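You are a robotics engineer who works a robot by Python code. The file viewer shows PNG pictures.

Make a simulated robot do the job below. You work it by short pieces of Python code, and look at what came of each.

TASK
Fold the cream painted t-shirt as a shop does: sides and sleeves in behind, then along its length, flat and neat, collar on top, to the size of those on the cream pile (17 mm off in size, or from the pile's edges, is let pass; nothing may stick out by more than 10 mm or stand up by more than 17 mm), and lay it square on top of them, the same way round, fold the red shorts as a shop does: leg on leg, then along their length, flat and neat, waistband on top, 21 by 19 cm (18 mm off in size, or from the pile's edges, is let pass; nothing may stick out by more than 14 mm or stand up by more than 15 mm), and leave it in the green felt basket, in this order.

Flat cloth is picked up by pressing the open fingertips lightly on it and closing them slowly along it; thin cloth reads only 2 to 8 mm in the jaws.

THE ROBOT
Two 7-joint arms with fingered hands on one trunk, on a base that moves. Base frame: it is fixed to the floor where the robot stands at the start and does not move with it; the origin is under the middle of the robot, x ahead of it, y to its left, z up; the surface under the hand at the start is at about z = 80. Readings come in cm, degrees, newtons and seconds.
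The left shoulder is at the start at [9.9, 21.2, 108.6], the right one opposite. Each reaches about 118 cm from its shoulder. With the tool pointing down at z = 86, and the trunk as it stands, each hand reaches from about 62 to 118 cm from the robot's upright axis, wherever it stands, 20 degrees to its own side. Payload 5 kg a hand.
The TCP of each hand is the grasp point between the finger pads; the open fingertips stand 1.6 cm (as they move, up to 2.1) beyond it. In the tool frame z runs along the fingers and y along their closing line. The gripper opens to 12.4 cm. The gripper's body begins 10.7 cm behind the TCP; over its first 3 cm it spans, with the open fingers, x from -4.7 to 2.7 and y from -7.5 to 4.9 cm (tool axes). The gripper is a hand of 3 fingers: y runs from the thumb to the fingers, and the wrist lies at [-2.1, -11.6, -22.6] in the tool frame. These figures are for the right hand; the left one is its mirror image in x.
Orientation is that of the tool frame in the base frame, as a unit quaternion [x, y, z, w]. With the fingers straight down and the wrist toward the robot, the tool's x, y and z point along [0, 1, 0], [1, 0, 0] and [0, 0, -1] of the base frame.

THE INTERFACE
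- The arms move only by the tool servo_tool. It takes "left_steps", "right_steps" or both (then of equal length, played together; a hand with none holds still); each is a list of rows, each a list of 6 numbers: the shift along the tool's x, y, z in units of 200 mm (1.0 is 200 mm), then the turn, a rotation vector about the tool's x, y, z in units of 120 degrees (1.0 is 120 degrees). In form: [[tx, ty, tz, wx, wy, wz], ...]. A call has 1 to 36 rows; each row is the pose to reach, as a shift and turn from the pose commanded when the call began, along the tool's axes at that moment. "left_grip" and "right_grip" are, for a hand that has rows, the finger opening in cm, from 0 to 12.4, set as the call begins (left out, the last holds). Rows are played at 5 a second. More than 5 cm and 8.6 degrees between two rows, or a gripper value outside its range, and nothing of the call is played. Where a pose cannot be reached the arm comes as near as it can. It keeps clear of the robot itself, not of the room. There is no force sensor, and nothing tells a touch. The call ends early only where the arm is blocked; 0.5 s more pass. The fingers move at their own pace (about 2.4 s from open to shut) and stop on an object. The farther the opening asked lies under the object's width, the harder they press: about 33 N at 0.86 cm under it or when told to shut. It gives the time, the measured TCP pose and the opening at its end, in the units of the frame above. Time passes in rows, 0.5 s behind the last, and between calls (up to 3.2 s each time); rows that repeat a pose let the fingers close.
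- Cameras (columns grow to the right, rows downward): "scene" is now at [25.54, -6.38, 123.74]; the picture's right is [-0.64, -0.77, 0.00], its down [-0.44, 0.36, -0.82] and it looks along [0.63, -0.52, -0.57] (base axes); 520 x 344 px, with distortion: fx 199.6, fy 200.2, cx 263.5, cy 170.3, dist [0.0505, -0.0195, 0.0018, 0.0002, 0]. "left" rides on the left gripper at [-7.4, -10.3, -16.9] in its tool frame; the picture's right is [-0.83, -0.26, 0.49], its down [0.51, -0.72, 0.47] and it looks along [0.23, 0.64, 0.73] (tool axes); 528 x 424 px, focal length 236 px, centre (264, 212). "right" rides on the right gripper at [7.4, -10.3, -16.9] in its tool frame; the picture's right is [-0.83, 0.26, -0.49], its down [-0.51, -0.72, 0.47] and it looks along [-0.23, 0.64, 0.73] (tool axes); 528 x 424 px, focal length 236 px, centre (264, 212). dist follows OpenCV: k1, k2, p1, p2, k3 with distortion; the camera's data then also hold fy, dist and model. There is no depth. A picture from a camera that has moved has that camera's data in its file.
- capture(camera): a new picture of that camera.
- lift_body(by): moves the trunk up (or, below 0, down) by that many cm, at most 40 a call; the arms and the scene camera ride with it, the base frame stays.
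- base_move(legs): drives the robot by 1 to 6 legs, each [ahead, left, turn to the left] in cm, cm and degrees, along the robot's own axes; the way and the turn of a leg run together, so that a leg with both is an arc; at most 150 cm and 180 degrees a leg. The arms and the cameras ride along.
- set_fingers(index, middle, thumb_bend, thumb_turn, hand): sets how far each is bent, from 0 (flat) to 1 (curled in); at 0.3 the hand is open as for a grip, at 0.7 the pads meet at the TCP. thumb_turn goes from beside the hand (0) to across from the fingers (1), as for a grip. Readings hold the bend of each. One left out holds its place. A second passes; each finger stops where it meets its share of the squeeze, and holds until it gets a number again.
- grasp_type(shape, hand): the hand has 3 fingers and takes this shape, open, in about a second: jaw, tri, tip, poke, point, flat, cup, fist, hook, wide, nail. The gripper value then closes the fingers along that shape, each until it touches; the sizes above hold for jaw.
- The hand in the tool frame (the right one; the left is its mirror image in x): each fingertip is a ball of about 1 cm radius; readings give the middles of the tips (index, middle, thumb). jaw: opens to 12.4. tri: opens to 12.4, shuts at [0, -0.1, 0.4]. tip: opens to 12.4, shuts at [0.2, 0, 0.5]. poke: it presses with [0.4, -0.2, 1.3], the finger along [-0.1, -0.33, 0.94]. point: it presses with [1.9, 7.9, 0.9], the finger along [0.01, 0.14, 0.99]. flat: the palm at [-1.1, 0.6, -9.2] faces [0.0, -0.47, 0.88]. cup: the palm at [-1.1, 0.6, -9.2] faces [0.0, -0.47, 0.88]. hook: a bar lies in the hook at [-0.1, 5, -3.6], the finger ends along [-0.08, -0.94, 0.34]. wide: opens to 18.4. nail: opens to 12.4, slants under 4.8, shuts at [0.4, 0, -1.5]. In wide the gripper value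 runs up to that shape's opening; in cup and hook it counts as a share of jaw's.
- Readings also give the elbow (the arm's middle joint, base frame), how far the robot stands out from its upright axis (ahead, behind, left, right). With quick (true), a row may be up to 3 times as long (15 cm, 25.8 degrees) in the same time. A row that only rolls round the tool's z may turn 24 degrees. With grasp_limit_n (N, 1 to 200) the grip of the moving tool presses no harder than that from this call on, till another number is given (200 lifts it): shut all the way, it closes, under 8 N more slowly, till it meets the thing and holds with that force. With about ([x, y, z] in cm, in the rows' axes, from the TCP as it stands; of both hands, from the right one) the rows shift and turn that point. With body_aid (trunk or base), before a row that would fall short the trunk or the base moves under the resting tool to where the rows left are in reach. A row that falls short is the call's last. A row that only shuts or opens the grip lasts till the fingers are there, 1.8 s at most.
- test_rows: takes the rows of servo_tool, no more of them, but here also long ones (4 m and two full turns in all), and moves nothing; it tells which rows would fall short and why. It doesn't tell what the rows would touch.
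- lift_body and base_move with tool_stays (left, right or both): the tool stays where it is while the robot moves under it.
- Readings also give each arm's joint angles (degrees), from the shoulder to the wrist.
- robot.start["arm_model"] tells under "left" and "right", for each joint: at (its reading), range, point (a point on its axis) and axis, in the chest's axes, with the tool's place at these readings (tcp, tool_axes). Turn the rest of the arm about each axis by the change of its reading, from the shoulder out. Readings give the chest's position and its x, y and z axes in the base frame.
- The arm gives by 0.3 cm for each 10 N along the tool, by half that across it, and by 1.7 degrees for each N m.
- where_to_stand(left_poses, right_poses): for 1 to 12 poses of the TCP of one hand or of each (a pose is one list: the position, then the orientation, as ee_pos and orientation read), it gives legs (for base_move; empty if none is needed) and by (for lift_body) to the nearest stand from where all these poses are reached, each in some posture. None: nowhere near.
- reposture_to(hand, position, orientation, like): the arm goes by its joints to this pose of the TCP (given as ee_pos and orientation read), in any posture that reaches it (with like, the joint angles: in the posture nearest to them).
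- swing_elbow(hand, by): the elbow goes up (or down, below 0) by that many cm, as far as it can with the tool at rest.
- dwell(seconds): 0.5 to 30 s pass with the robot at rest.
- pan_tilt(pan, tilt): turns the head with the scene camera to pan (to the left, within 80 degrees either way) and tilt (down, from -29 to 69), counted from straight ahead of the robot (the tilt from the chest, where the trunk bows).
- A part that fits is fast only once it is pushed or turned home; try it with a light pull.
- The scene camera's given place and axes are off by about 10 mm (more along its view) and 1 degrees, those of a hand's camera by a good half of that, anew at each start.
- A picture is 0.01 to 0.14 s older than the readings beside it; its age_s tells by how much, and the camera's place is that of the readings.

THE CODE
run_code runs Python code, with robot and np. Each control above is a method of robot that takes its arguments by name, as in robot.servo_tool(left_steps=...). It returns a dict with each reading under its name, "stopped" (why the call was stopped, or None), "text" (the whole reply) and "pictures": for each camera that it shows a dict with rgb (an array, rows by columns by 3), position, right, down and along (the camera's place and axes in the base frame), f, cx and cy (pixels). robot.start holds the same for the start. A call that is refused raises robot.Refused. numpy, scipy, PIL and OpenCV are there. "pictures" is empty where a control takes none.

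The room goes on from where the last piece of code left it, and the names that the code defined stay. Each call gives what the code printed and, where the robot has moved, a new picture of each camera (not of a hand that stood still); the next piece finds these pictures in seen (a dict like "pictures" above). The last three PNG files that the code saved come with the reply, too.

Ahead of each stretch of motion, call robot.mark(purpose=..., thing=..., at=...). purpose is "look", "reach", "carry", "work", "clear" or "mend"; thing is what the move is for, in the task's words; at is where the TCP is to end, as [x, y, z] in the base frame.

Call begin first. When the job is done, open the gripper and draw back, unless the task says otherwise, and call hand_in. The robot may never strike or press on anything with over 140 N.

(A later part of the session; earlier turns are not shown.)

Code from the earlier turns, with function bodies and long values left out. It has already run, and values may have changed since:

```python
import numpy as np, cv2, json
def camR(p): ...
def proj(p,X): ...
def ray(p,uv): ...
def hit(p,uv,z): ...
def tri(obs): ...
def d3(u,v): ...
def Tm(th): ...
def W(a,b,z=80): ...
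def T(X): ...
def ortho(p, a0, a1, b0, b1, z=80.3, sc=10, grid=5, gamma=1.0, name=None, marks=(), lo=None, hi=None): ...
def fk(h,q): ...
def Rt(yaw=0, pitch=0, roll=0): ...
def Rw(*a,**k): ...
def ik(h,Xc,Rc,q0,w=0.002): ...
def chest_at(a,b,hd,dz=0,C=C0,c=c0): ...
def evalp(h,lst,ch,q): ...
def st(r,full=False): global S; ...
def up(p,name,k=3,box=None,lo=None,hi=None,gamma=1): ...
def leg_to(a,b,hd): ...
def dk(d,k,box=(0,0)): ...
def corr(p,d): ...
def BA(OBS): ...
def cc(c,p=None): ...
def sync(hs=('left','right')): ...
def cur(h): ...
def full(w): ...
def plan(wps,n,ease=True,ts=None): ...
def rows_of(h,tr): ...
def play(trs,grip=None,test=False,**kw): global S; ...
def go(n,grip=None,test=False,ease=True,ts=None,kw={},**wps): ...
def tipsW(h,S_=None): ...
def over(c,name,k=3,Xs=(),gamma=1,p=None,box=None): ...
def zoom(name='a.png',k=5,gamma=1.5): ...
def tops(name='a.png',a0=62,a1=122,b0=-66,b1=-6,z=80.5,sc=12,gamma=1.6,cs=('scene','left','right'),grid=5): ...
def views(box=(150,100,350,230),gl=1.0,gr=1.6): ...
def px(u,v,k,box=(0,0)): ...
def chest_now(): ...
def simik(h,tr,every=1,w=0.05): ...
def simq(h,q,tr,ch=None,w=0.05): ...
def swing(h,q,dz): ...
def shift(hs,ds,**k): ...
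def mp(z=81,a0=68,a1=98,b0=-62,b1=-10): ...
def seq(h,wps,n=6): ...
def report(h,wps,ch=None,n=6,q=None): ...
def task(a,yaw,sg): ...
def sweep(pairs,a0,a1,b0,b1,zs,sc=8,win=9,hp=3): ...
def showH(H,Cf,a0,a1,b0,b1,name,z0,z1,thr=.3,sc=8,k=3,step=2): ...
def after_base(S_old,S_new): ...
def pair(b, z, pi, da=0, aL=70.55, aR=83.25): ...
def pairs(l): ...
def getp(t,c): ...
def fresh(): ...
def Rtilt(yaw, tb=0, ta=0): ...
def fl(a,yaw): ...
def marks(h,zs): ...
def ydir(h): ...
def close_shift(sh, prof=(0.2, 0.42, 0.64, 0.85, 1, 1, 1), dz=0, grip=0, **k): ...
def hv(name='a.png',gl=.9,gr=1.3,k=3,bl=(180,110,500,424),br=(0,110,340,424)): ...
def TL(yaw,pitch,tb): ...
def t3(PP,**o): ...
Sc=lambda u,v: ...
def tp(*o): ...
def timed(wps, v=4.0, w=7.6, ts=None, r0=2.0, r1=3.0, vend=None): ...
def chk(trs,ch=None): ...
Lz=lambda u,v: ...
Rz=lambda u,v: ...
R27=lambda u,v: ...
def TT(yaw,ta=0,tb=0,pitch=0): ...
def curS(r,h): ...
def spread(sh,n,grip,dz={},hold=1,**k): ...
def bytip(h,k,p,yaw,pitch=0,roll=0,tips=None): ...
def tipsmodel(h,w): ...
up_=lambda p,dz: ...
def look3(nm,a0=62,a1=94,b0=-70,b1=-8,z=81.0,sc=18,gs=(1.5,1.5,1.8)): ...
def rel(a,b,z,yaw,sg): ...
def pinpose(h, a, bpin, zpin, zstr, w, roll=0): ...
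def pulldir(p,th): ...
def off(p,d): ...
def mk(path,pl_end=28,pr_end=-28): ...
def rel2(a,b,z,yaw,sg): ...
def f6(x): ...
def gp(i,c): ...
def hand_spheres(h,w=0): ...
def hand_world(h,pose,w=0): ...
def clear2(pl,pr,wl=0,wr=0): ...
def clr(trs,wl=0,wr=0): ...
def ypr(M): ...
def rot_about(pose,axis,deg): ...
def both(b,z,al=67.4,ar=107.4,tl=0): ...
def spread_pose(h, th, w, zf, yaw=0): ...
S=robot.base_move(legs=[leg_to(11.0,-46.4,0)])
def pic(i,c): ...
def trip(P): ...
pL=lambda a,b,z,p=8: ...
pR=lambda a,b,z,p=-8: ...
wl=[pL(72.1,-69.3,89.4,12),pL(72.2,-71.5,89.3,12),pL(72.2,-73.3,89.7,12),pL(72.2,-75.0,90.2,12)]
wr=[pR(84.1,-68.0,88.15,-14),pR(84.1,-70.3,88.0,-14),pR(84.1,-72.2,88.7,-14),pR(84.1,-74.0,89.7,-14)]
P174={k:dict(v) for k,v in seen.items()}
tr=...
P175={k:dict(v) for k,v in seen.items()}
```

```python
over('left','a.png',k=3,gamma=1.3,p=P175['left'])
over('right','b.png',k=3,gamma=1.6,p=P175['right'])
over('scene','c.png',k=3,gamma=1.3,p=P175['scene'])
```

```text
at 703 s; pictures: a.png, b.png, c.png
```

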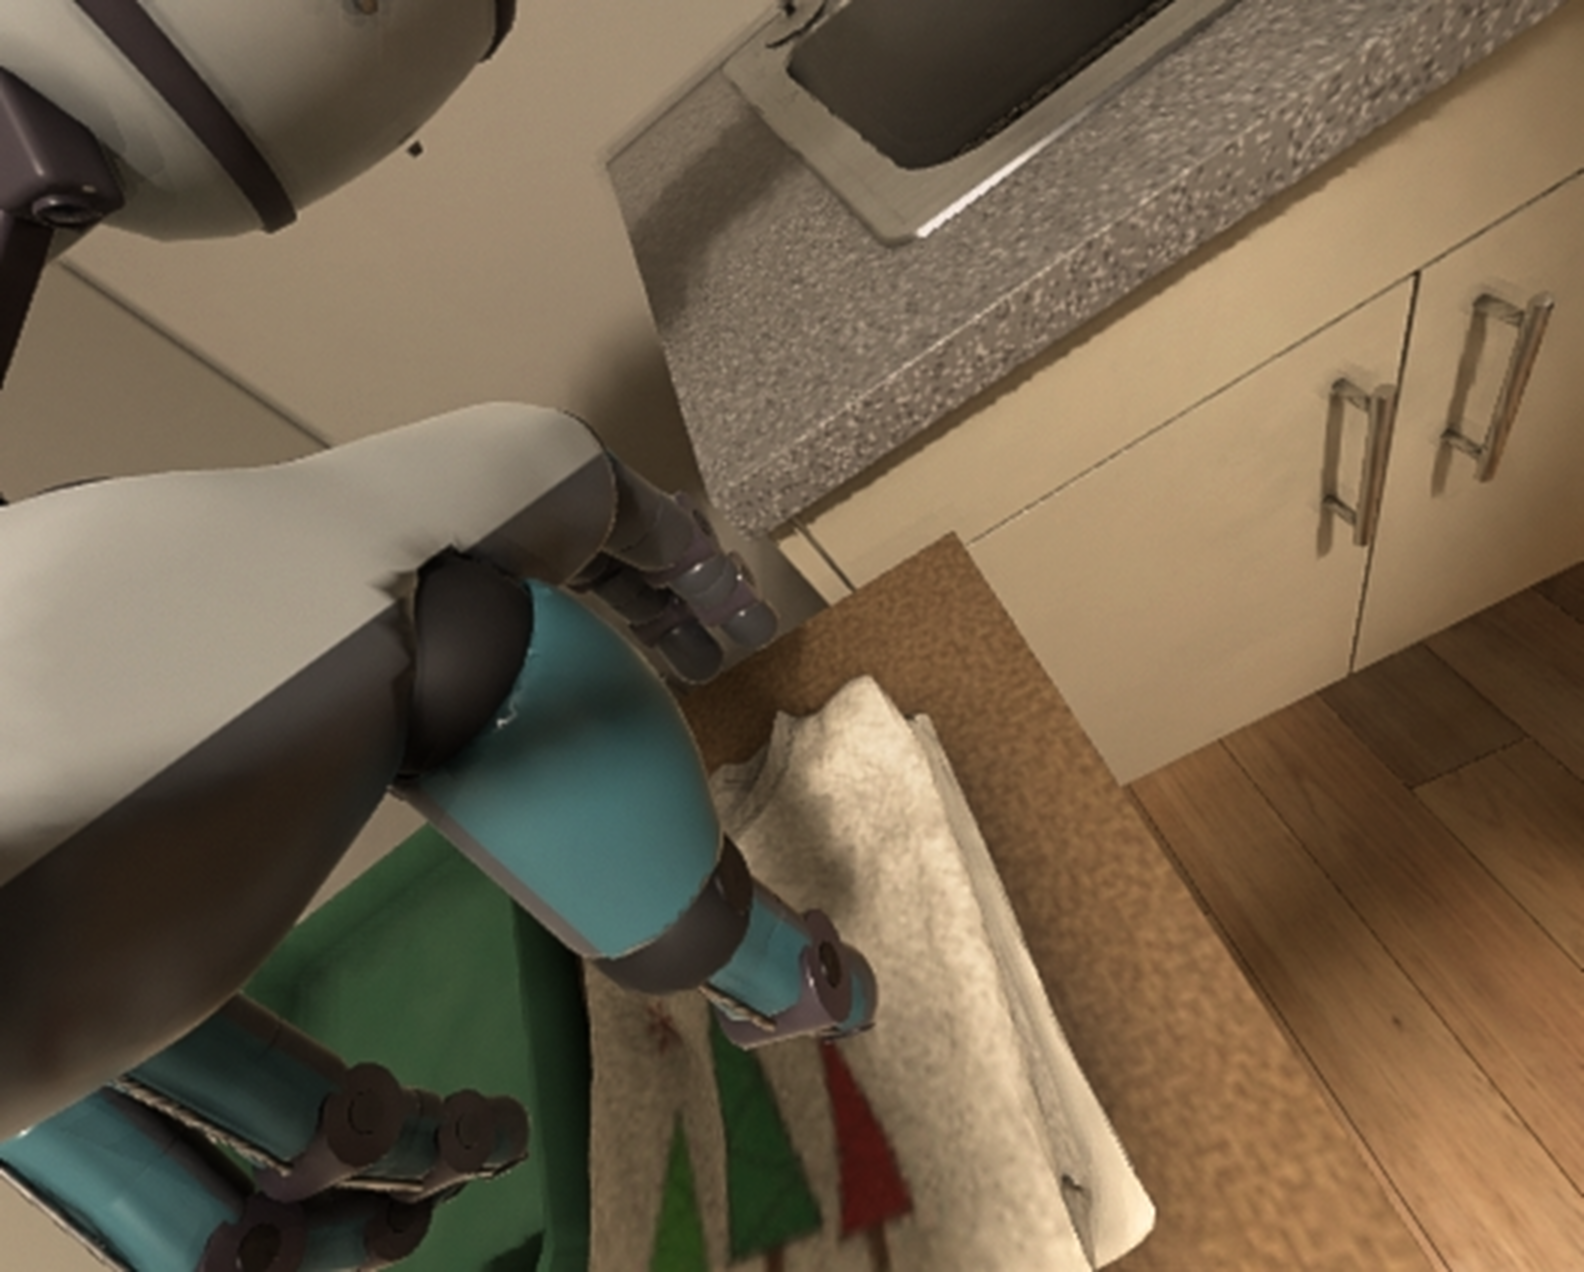

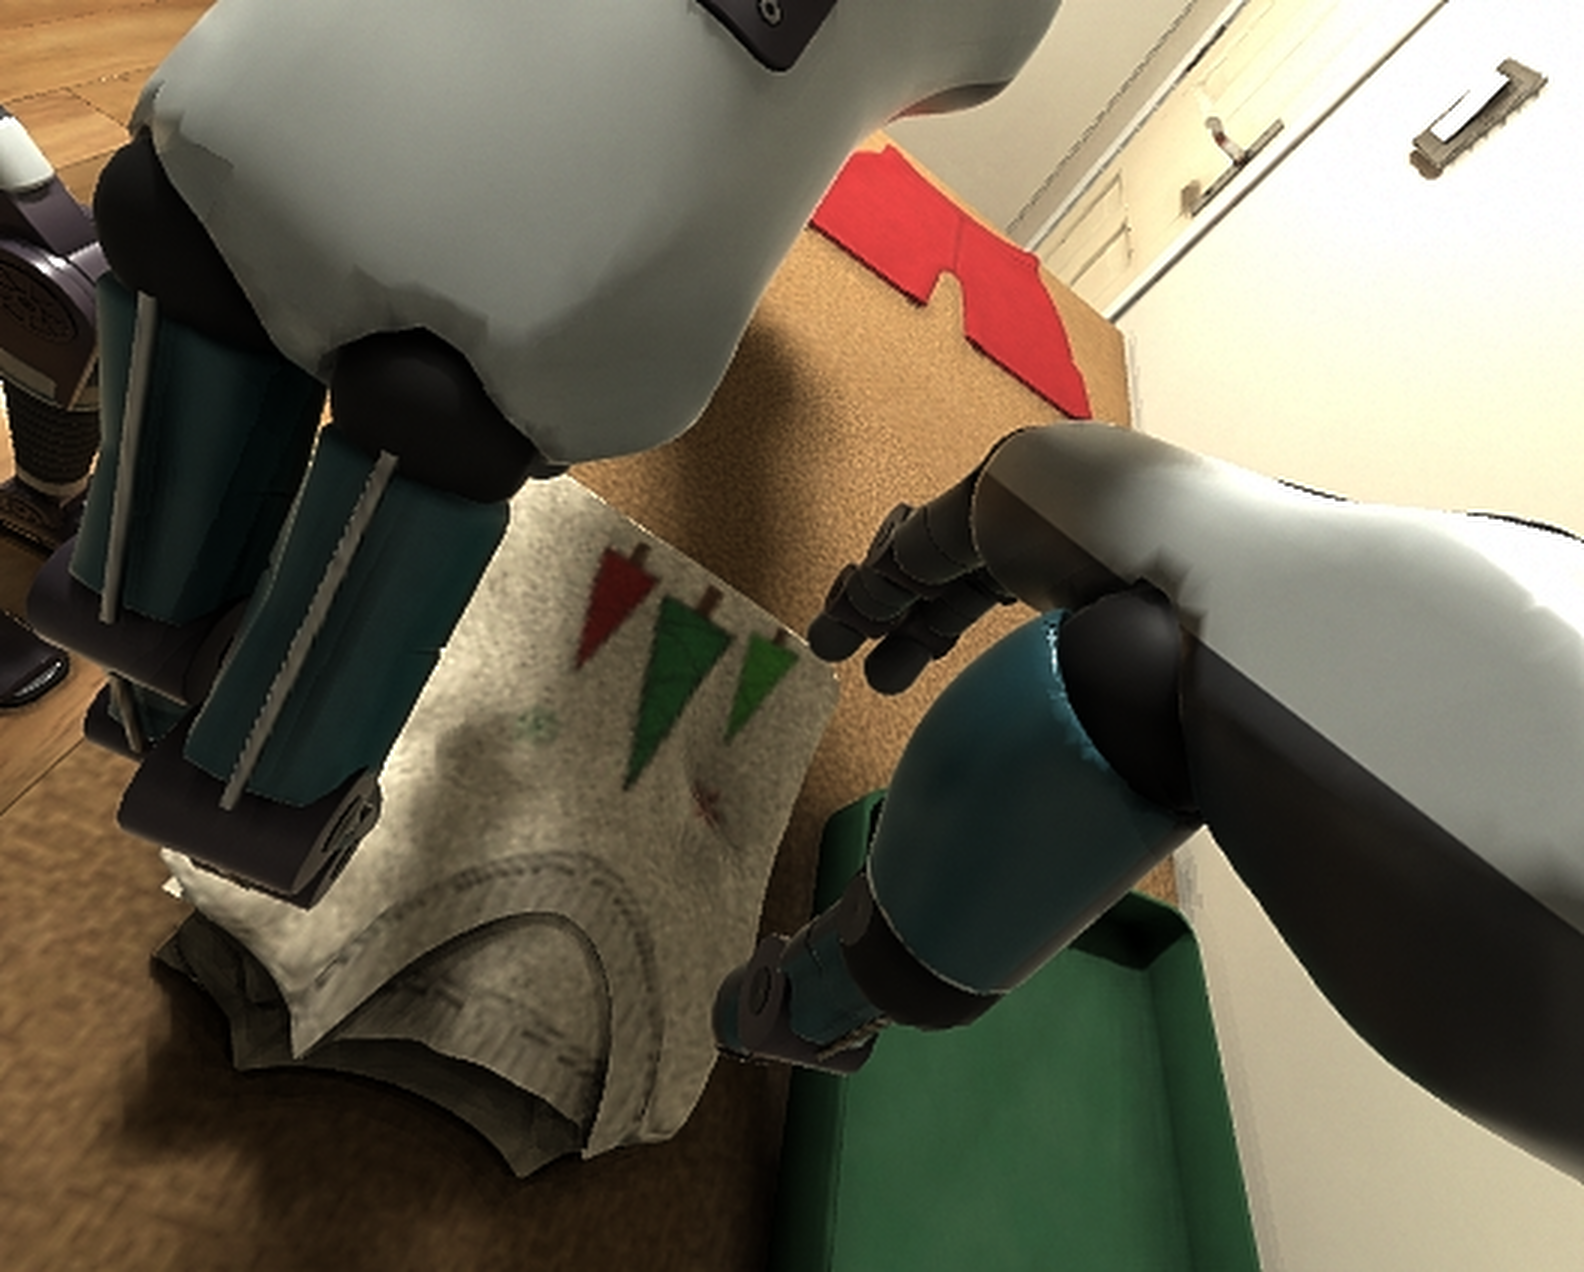

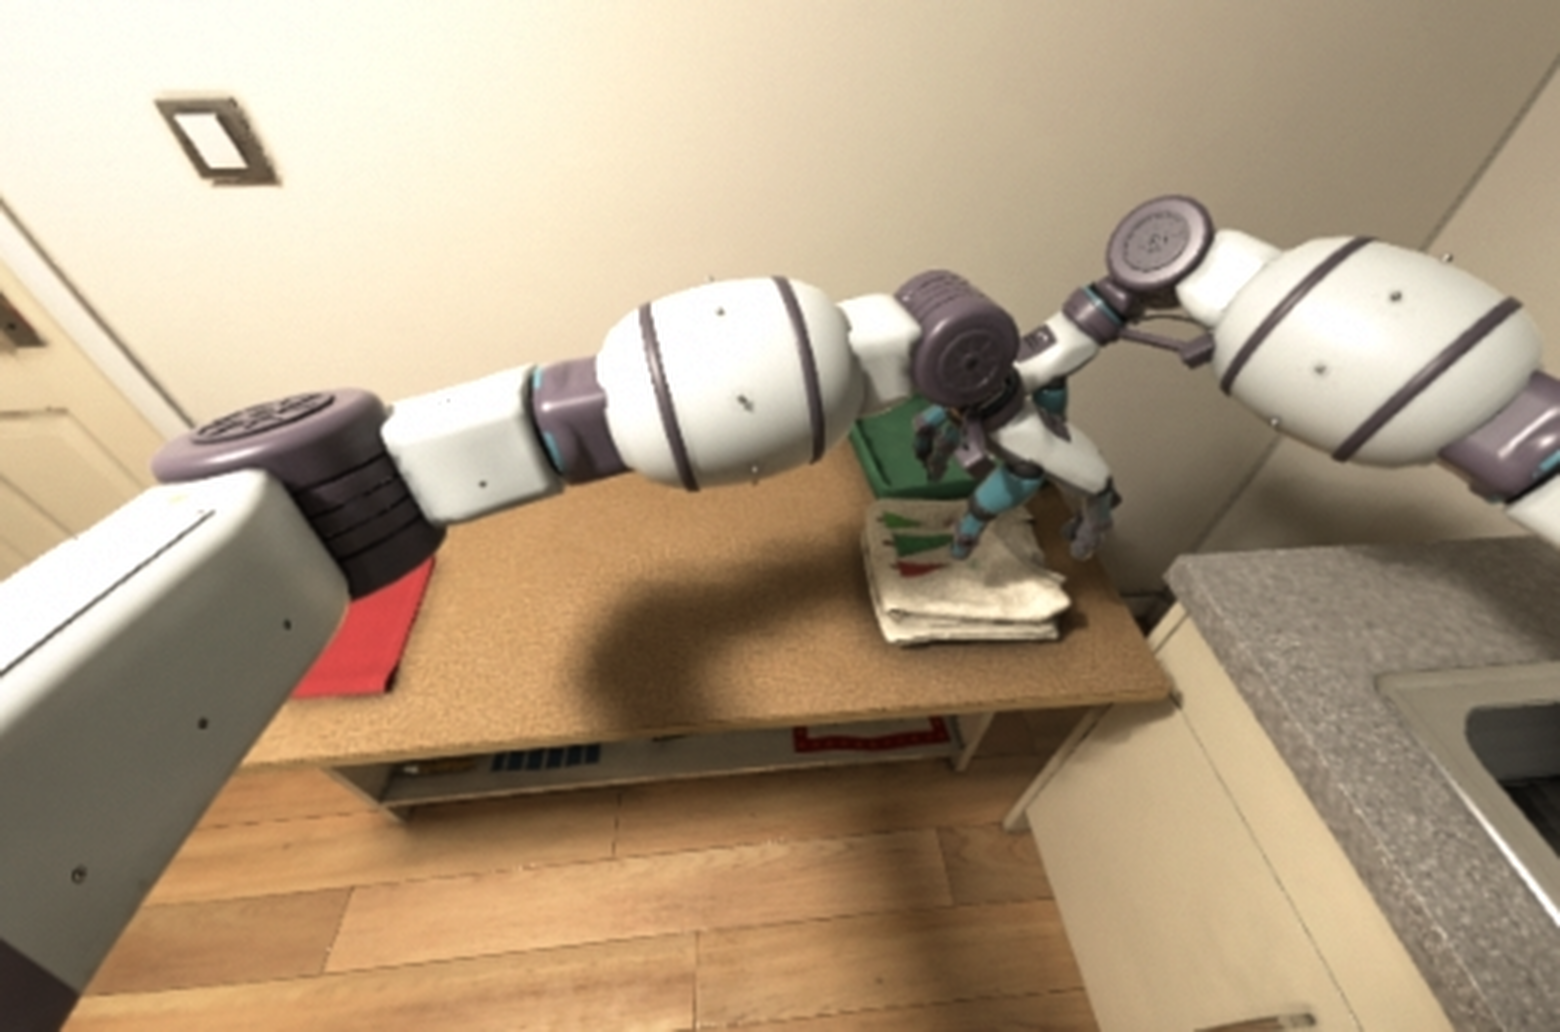

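```python
print('near collar tip',tp((P175,'left',px(778,712,3)),(P175,'right',px(297,1057,3))))
print('near collar tip+scene',tp((P175,'left',px(778,712,3)),(P175,'right',px(297,1057,3)),(P175,'scene',px(1066,578,3))))
print('near shoulder',tp((P175,'left',px(868,677,3)),(P175,'right',px(163,852,3))))
print('red tip',tp((P175,'left',px(826,1045,3)),(P175,'right',px(577,667,3))))
print('lgreen tip',tp((P175,'left',px(679,1110,3)),(P175,'right',px(728,742,3))))
print('red star',tp((P175,'left',px(660,1028,3)),(P175,'right',px(708,808,3))))
over('left','a.png',k=6,gamma=1.0,p=P174['left'],box=(200,180,430,424))
over('right','b.png',k=5,gamma=.8,p=P174['right'],box=(0,130,340,424))
over('left','c.png',k=6,gamma=1.0,p=P175['left'],box=(180,200,400,424))
```

```text
near collar tip ([74.2, -83.95, 84.71], [[0.2, -0.3], [0.7, -0.1]])
near collar tip+scene ([74.17, -84.02, 84.9], [[-0.4, -1.3], [-0.3, 0.5], [-0.7, 0.1]])
near shoulder ([68.48, -80.89, 87.74], [[0.4, -0.7], [1.6, -0.0]])
red tip ([75.45, -68.83, 86.47], [[1.5, -1.9], [2.0, -0.2]])
lgreen tip ([82.4, -68.72, 86.53], [[-0.5, 0.4], [-0.5, 0.1]])
red star ([82.73, -71.82, 86.44], [[0.2, -0.2], [0.2, -0.0]])
at 703 s; pictures: a.png, b.png, c.png
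```

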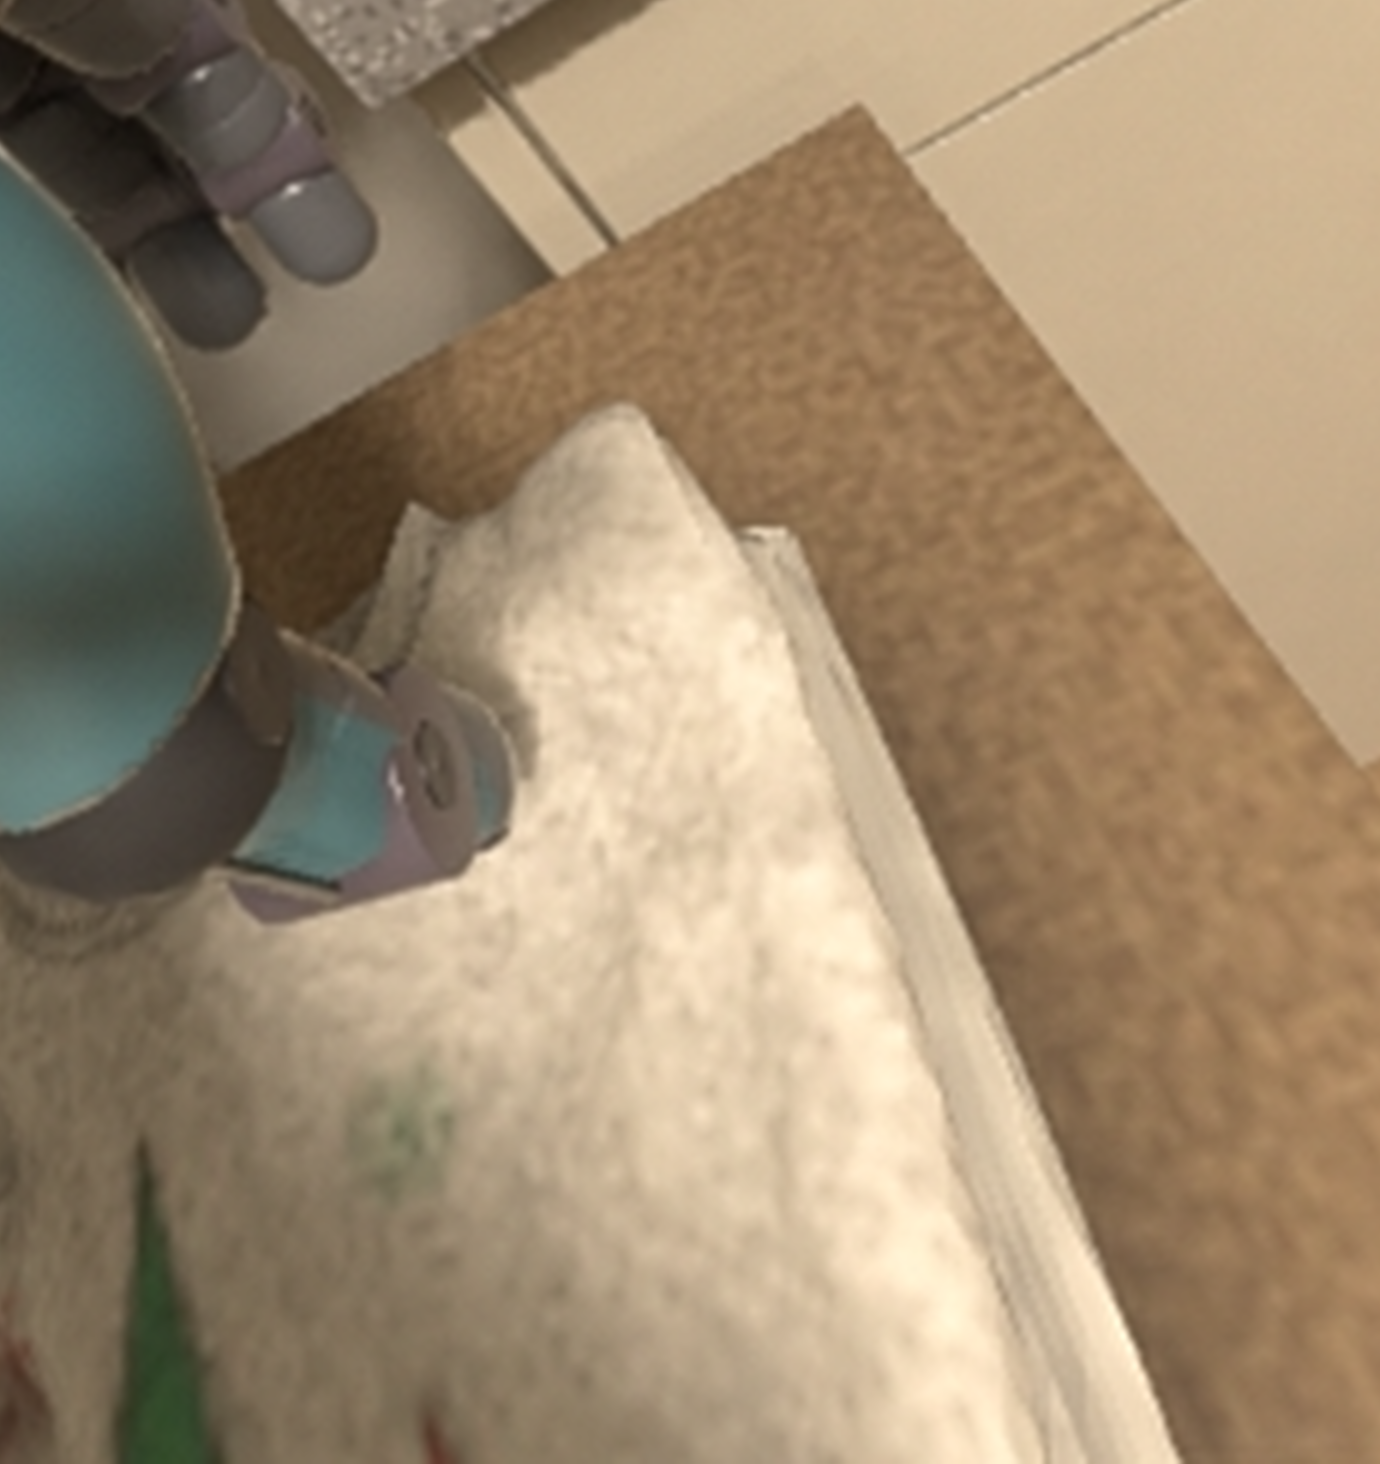

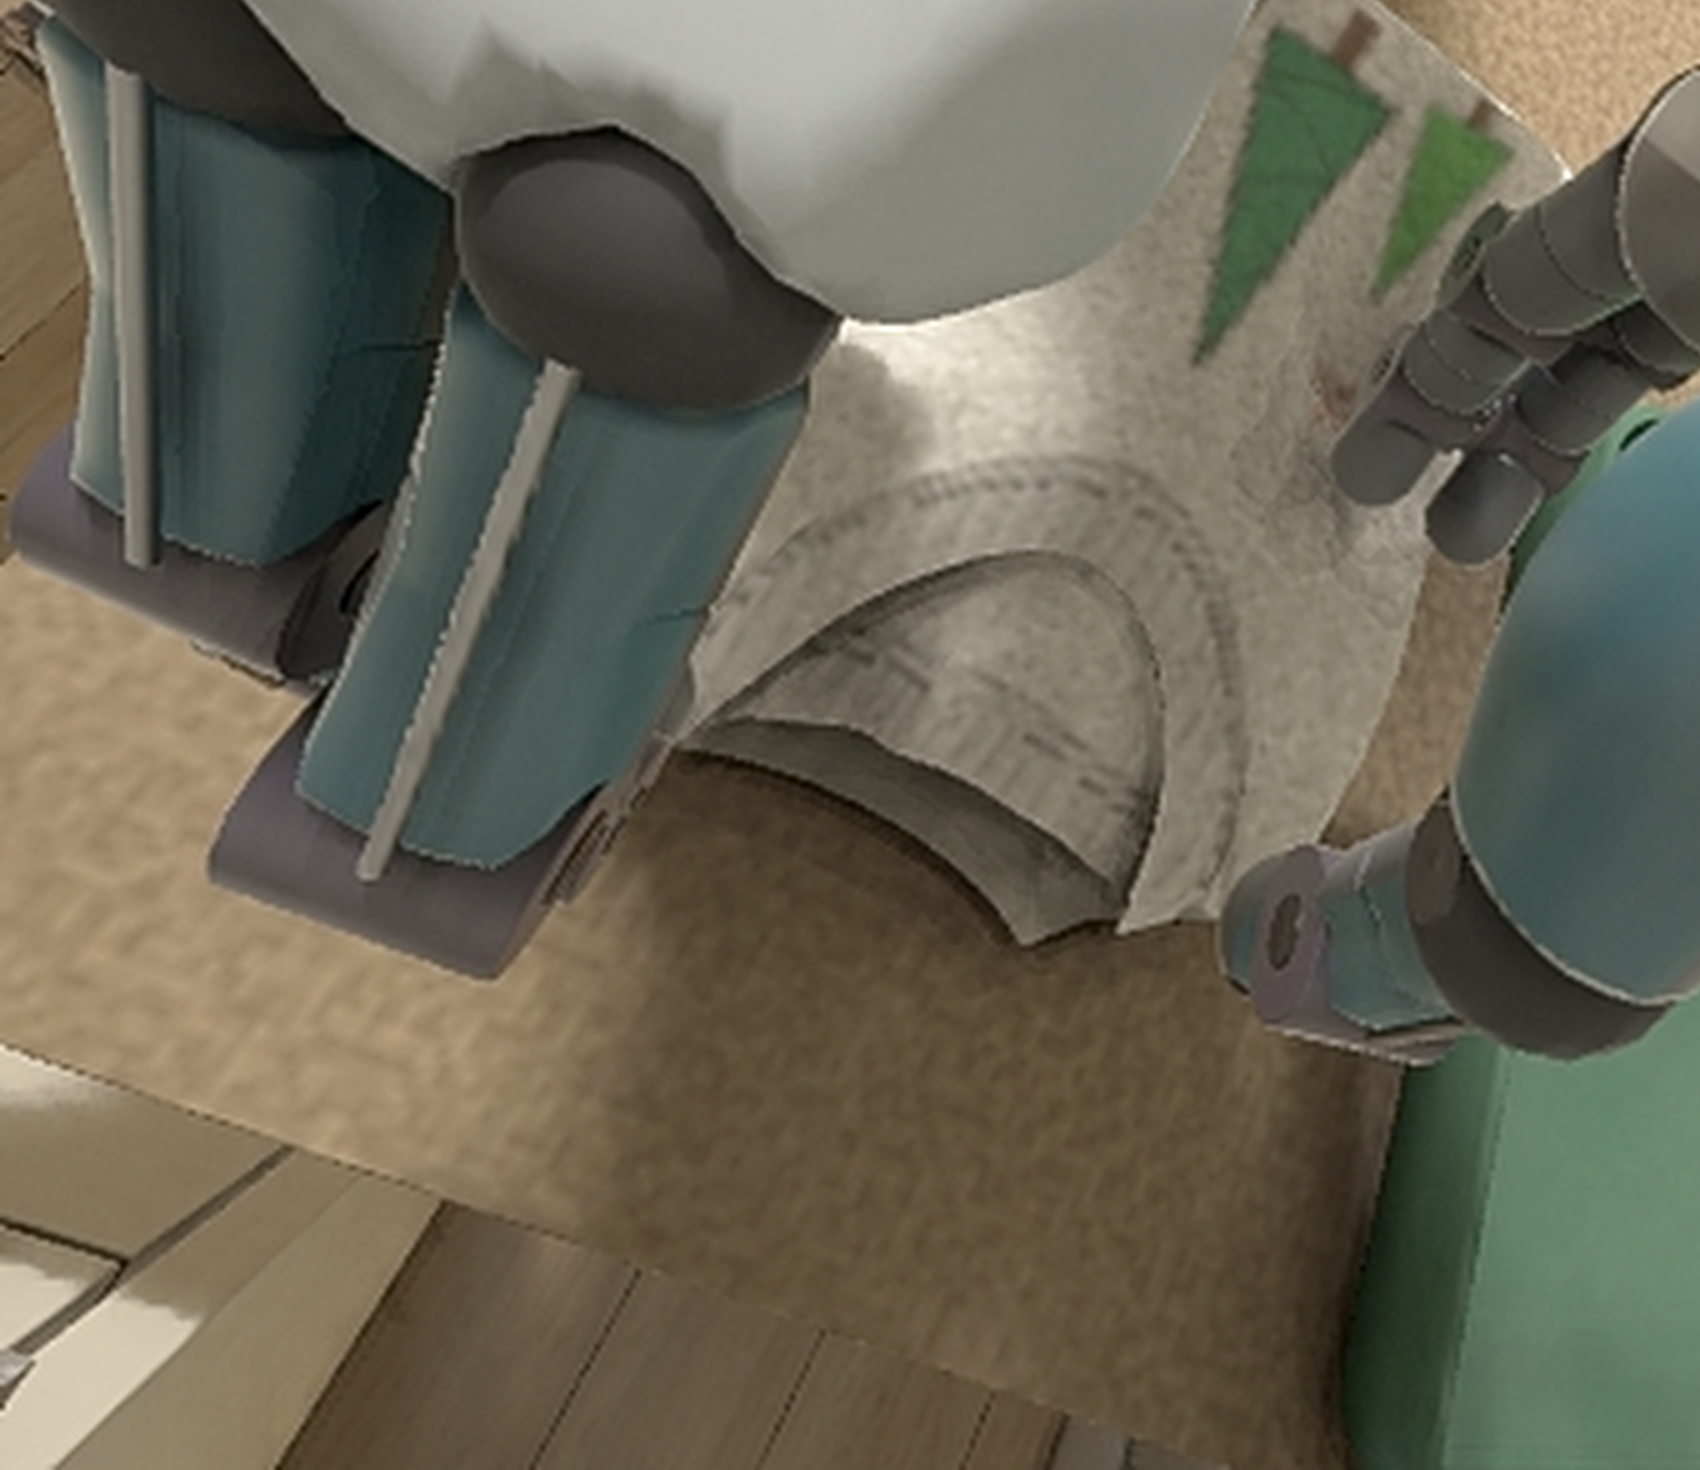

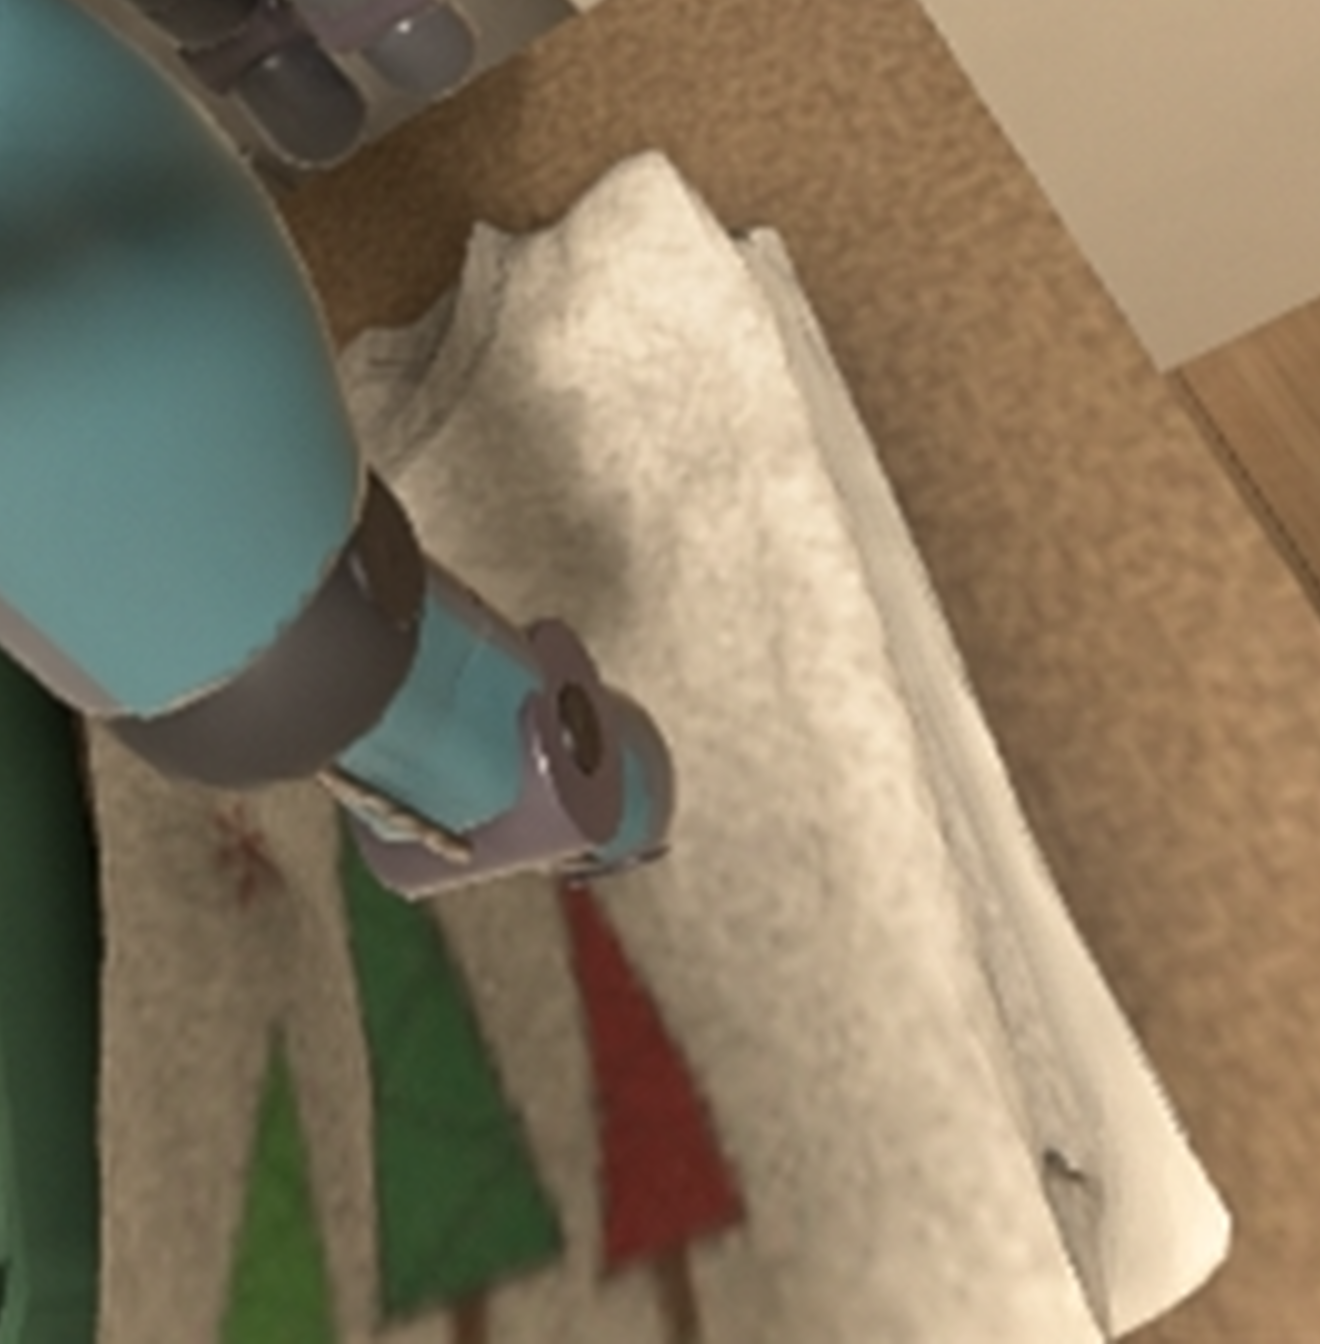

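```python
zs=np.arange(83.5,91.01,0.2)
def HM(cams,name,a0=65,a1=89,b0=-87,b1=-58,win=9,thr=0.25):
    H,Cf=sweep(cams,a0,a1,b0,b1,zs,sc=8,win=win,hp=3)
    showH(H,Cf,a0,a1,b0,b1,name,84,90,thr=thr,sc=8,k=5,step=2)
    return H,Cf
r1=HM([cc('left',P174['left']),cc('left',P175['left'])],'a.png',win=13)
r2=HM([cc('right',P174['right']),cc('right',P175['right'])],'b.png',win=13)
r3=HM([cc('left',P175['left']),cc('right',P175['right'])],'c.png',win=13)
```

```text
at 703 s; pictures: a.png, b.png, c.png
```

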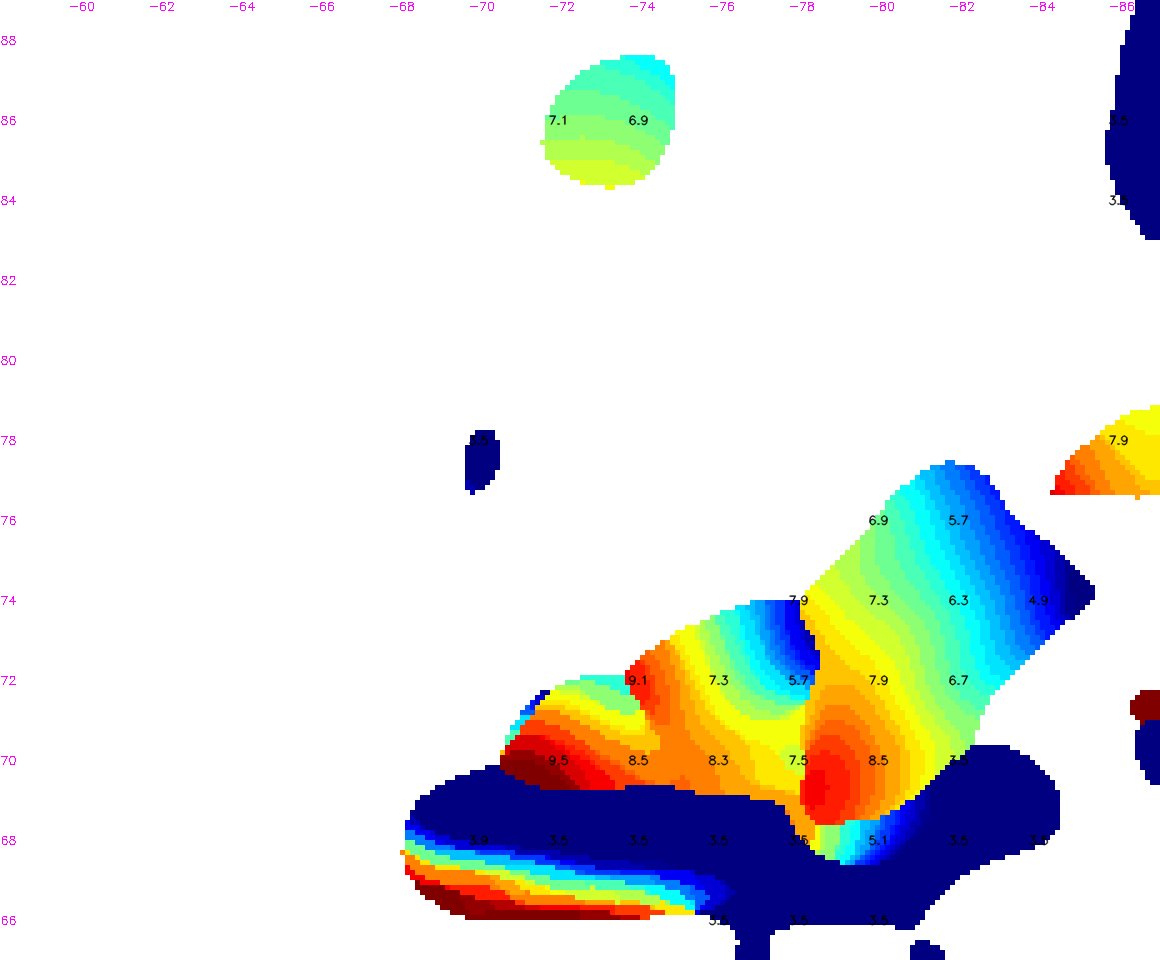

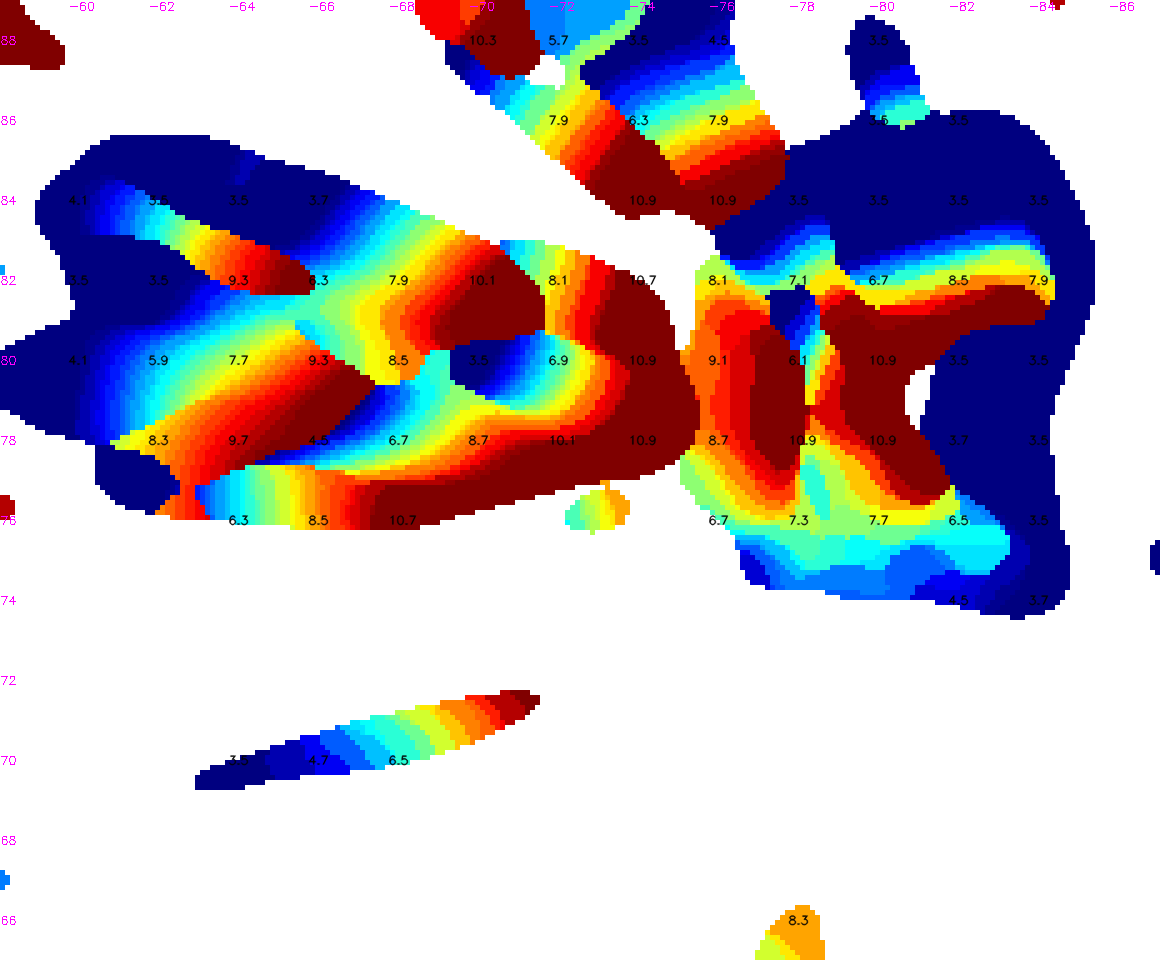

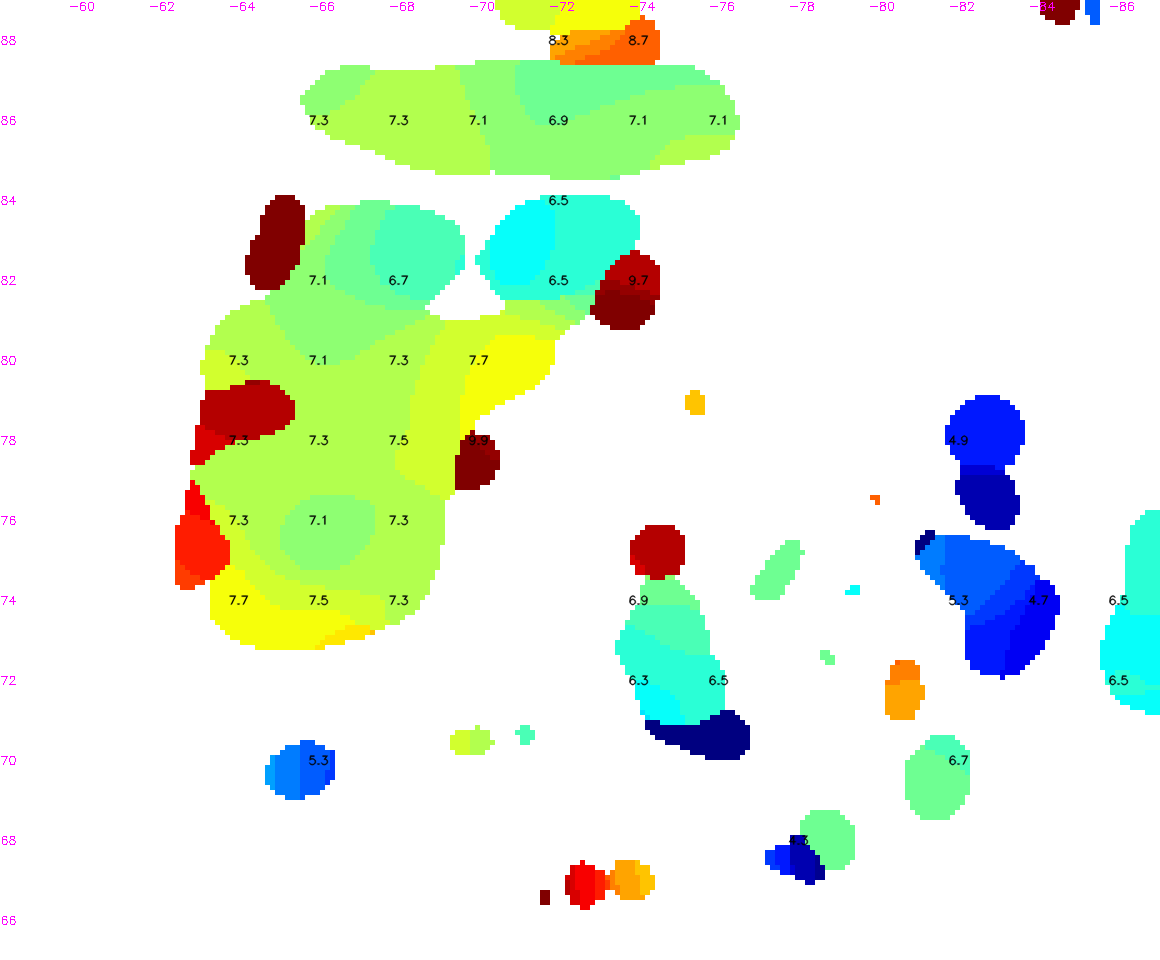

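```python
trs=timed({'left':[(71.0,-71.7,90.5,-90,0,0),(71.0,-71.7,86.7,-90,0,0)],'right':[(83.2,-71.5,90.5,90,0,0),(83.2,-71.5,86.7,90,0,0)]},v=1.6,vend=0.4)
print({h:len(t) for h,t in trs.items()}); print(np.round(trs['left'],1))
print(chk(trs))
r=play(trs,grip=12.4,test=True); print(str(r)[:300])
```

```text
{'left': 11, 'right': 11}
[[ 70.7 -73.8  95.5 -90.    0.    0. ]
 [ 70.8 -73.2  94.6 -90.    0.    0. ]
 [ 70.9 -72.4  93.3 -90.    0.    0. ]
 [ 71.  -71.9  92.  -90.    0.    0. ]
 [ 71.  -71.7  90.5 -90.    0.    0. ]
 [ 71.  -71.7  89.1 -90.    0.    0. ]
 [ 71.  -71.7  88.1 -90.    0.    0. ]
 [ 71.  -71.7  87.4 -90.    0.    0. ]
 [ 71.  -71.7  87.  -90.    0.    0. ]
 [ 71.  -71.7  86.8 -90.    0.    0. ]
 [ 71.  -71.7  86.7 -90.    0.    0. ]]
left 11 rows; maxstep 1.0 |q6|min 55.0 err 0.0 marg 34.0 end [ 89.  13. -85.  93.  76. -55. -14.] elb [ 61. -18. 110.]
right 11 rows; maxstep 1.0 |q6|min 71.0 err 0.0 marg 38.0 end [ 79.  51. -62.  86. 102. -71. -66.] elb [  46. -102.  111.]
None
every row is in reach
left fingertips at the last pose, as now bent (base frame): [[33.4, -99.3, 86.2], [35.6, -100.3, 86.2], [39.0, -88.5, 86.3]]
right fingertips at the last pose, as now bent (base frame): [[49.3, -93.0, 86.3], [51.6, -93.9, 86.3], [45.3, -104.4, 86.5]]
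{'stopped': None, 'text': 'every row is in reach\nleft fingertips at the last pose, as now bent (base frame): [[33.4, -99.3, 86.2], [35.6, -100.3, 86.2], [39.0, -88.5, 86.3]]\nright fingertips at the last pose, as now bent (base frame): [[49.3, -93.0, 86.3], [51.6, -93.9, 86.3], [45.3, -104.4, 86.5]
at 703 s; pictures: scene
```

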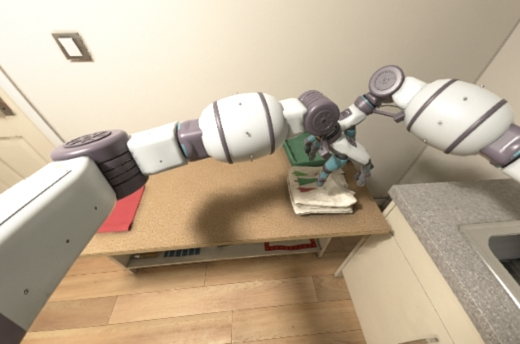

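```python
robot.mark(purpose='work',thing='cream painted t-shirt',at=[float(x) for x in W(71.0,-71.7,86.7)])
play(trs,grip=12.4)
trs=timed({'left':[(71.0,-71.7,91.2,-90,0,0)],'right':[(83.2,-71.5,91.2,90,0,0)]},v=1.3)
robot.mark(purpose='clear',thing='cream painted t-shirt',at=[float(x) for x in W(71.0,-71.7,91.2)])
play(trs); fresh(); P176={k:dict(v) for k,v in seen.items()}
look3('P176',62,92,-90,-55,z=87.3)
```

```text
t 705.3 stopped None wall 21s ["left joints allow a turn about the tool's z of", "right joints allow a turn about the tool's z of"]
  left [ 70.99 -71.71  86.82] err [-0.01 -0.01  0.12] rot [-0.2 -0.1 -0.1] w 12.31 tipz [86.43 86.35 86.65] tips [[-0.79, 6.93, 0.42], [1.66, 7.07, 0.5], [0.0, -7.15, 0.14]] elb [ 61. -18. 110.] q [ 89.  13. -84.  93.  76. -55. -14.]
  right [ 83.18 -71.61  86.83] err [-0.02 -0.11  0.13] rot [-0.  -0.1  0. ] w 11.81 tipz [86.45 86.36 86.65] tips [[0.98, 6.94, 0.38], [-1.53, 7.19, 0.48], [0.04, -7.12, 0.18]] elb [  46. -103.  111.] q [ 78.  51. -62.  86. 103. -71. -66.]
t 707.0 stopped None wall 26s ["left joints allow a turn about the tool's z of", "right joints allow a turn about the tool's z of"]
  left [ 71.11 -71.69  91.2 ] err [0.11 0.01 0.  ] rot [-0.2 -0.1 -0.1] w 11.75 tipz [90.81 90.73 90.98] tips [[-0.79, 6.93, 0.42], [1.66, 7.07, 0.5], [0.0, -7.17, 0.19]] elb [ 62. -18. 112.] q [ 92.  14. -83.  95.  78. -57. -12.]
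  right [ 83.05 -71.59  91.33] err [-0.15 -0.09  0.13] rot [ 0.1 -0.1  0.2] w 11.93 tipz [90.94 90.84 91.15] tips [[0.98, 6.94, 0.38], [-1.53, 7.19, 0.48], [0.07, -7.18, 0.19]] elb [  46. -103.  113.] q [ 81.  52. -60.  88. 103. -74. -63.]
at 707 s; pictures: scene, right, left, a.png
```

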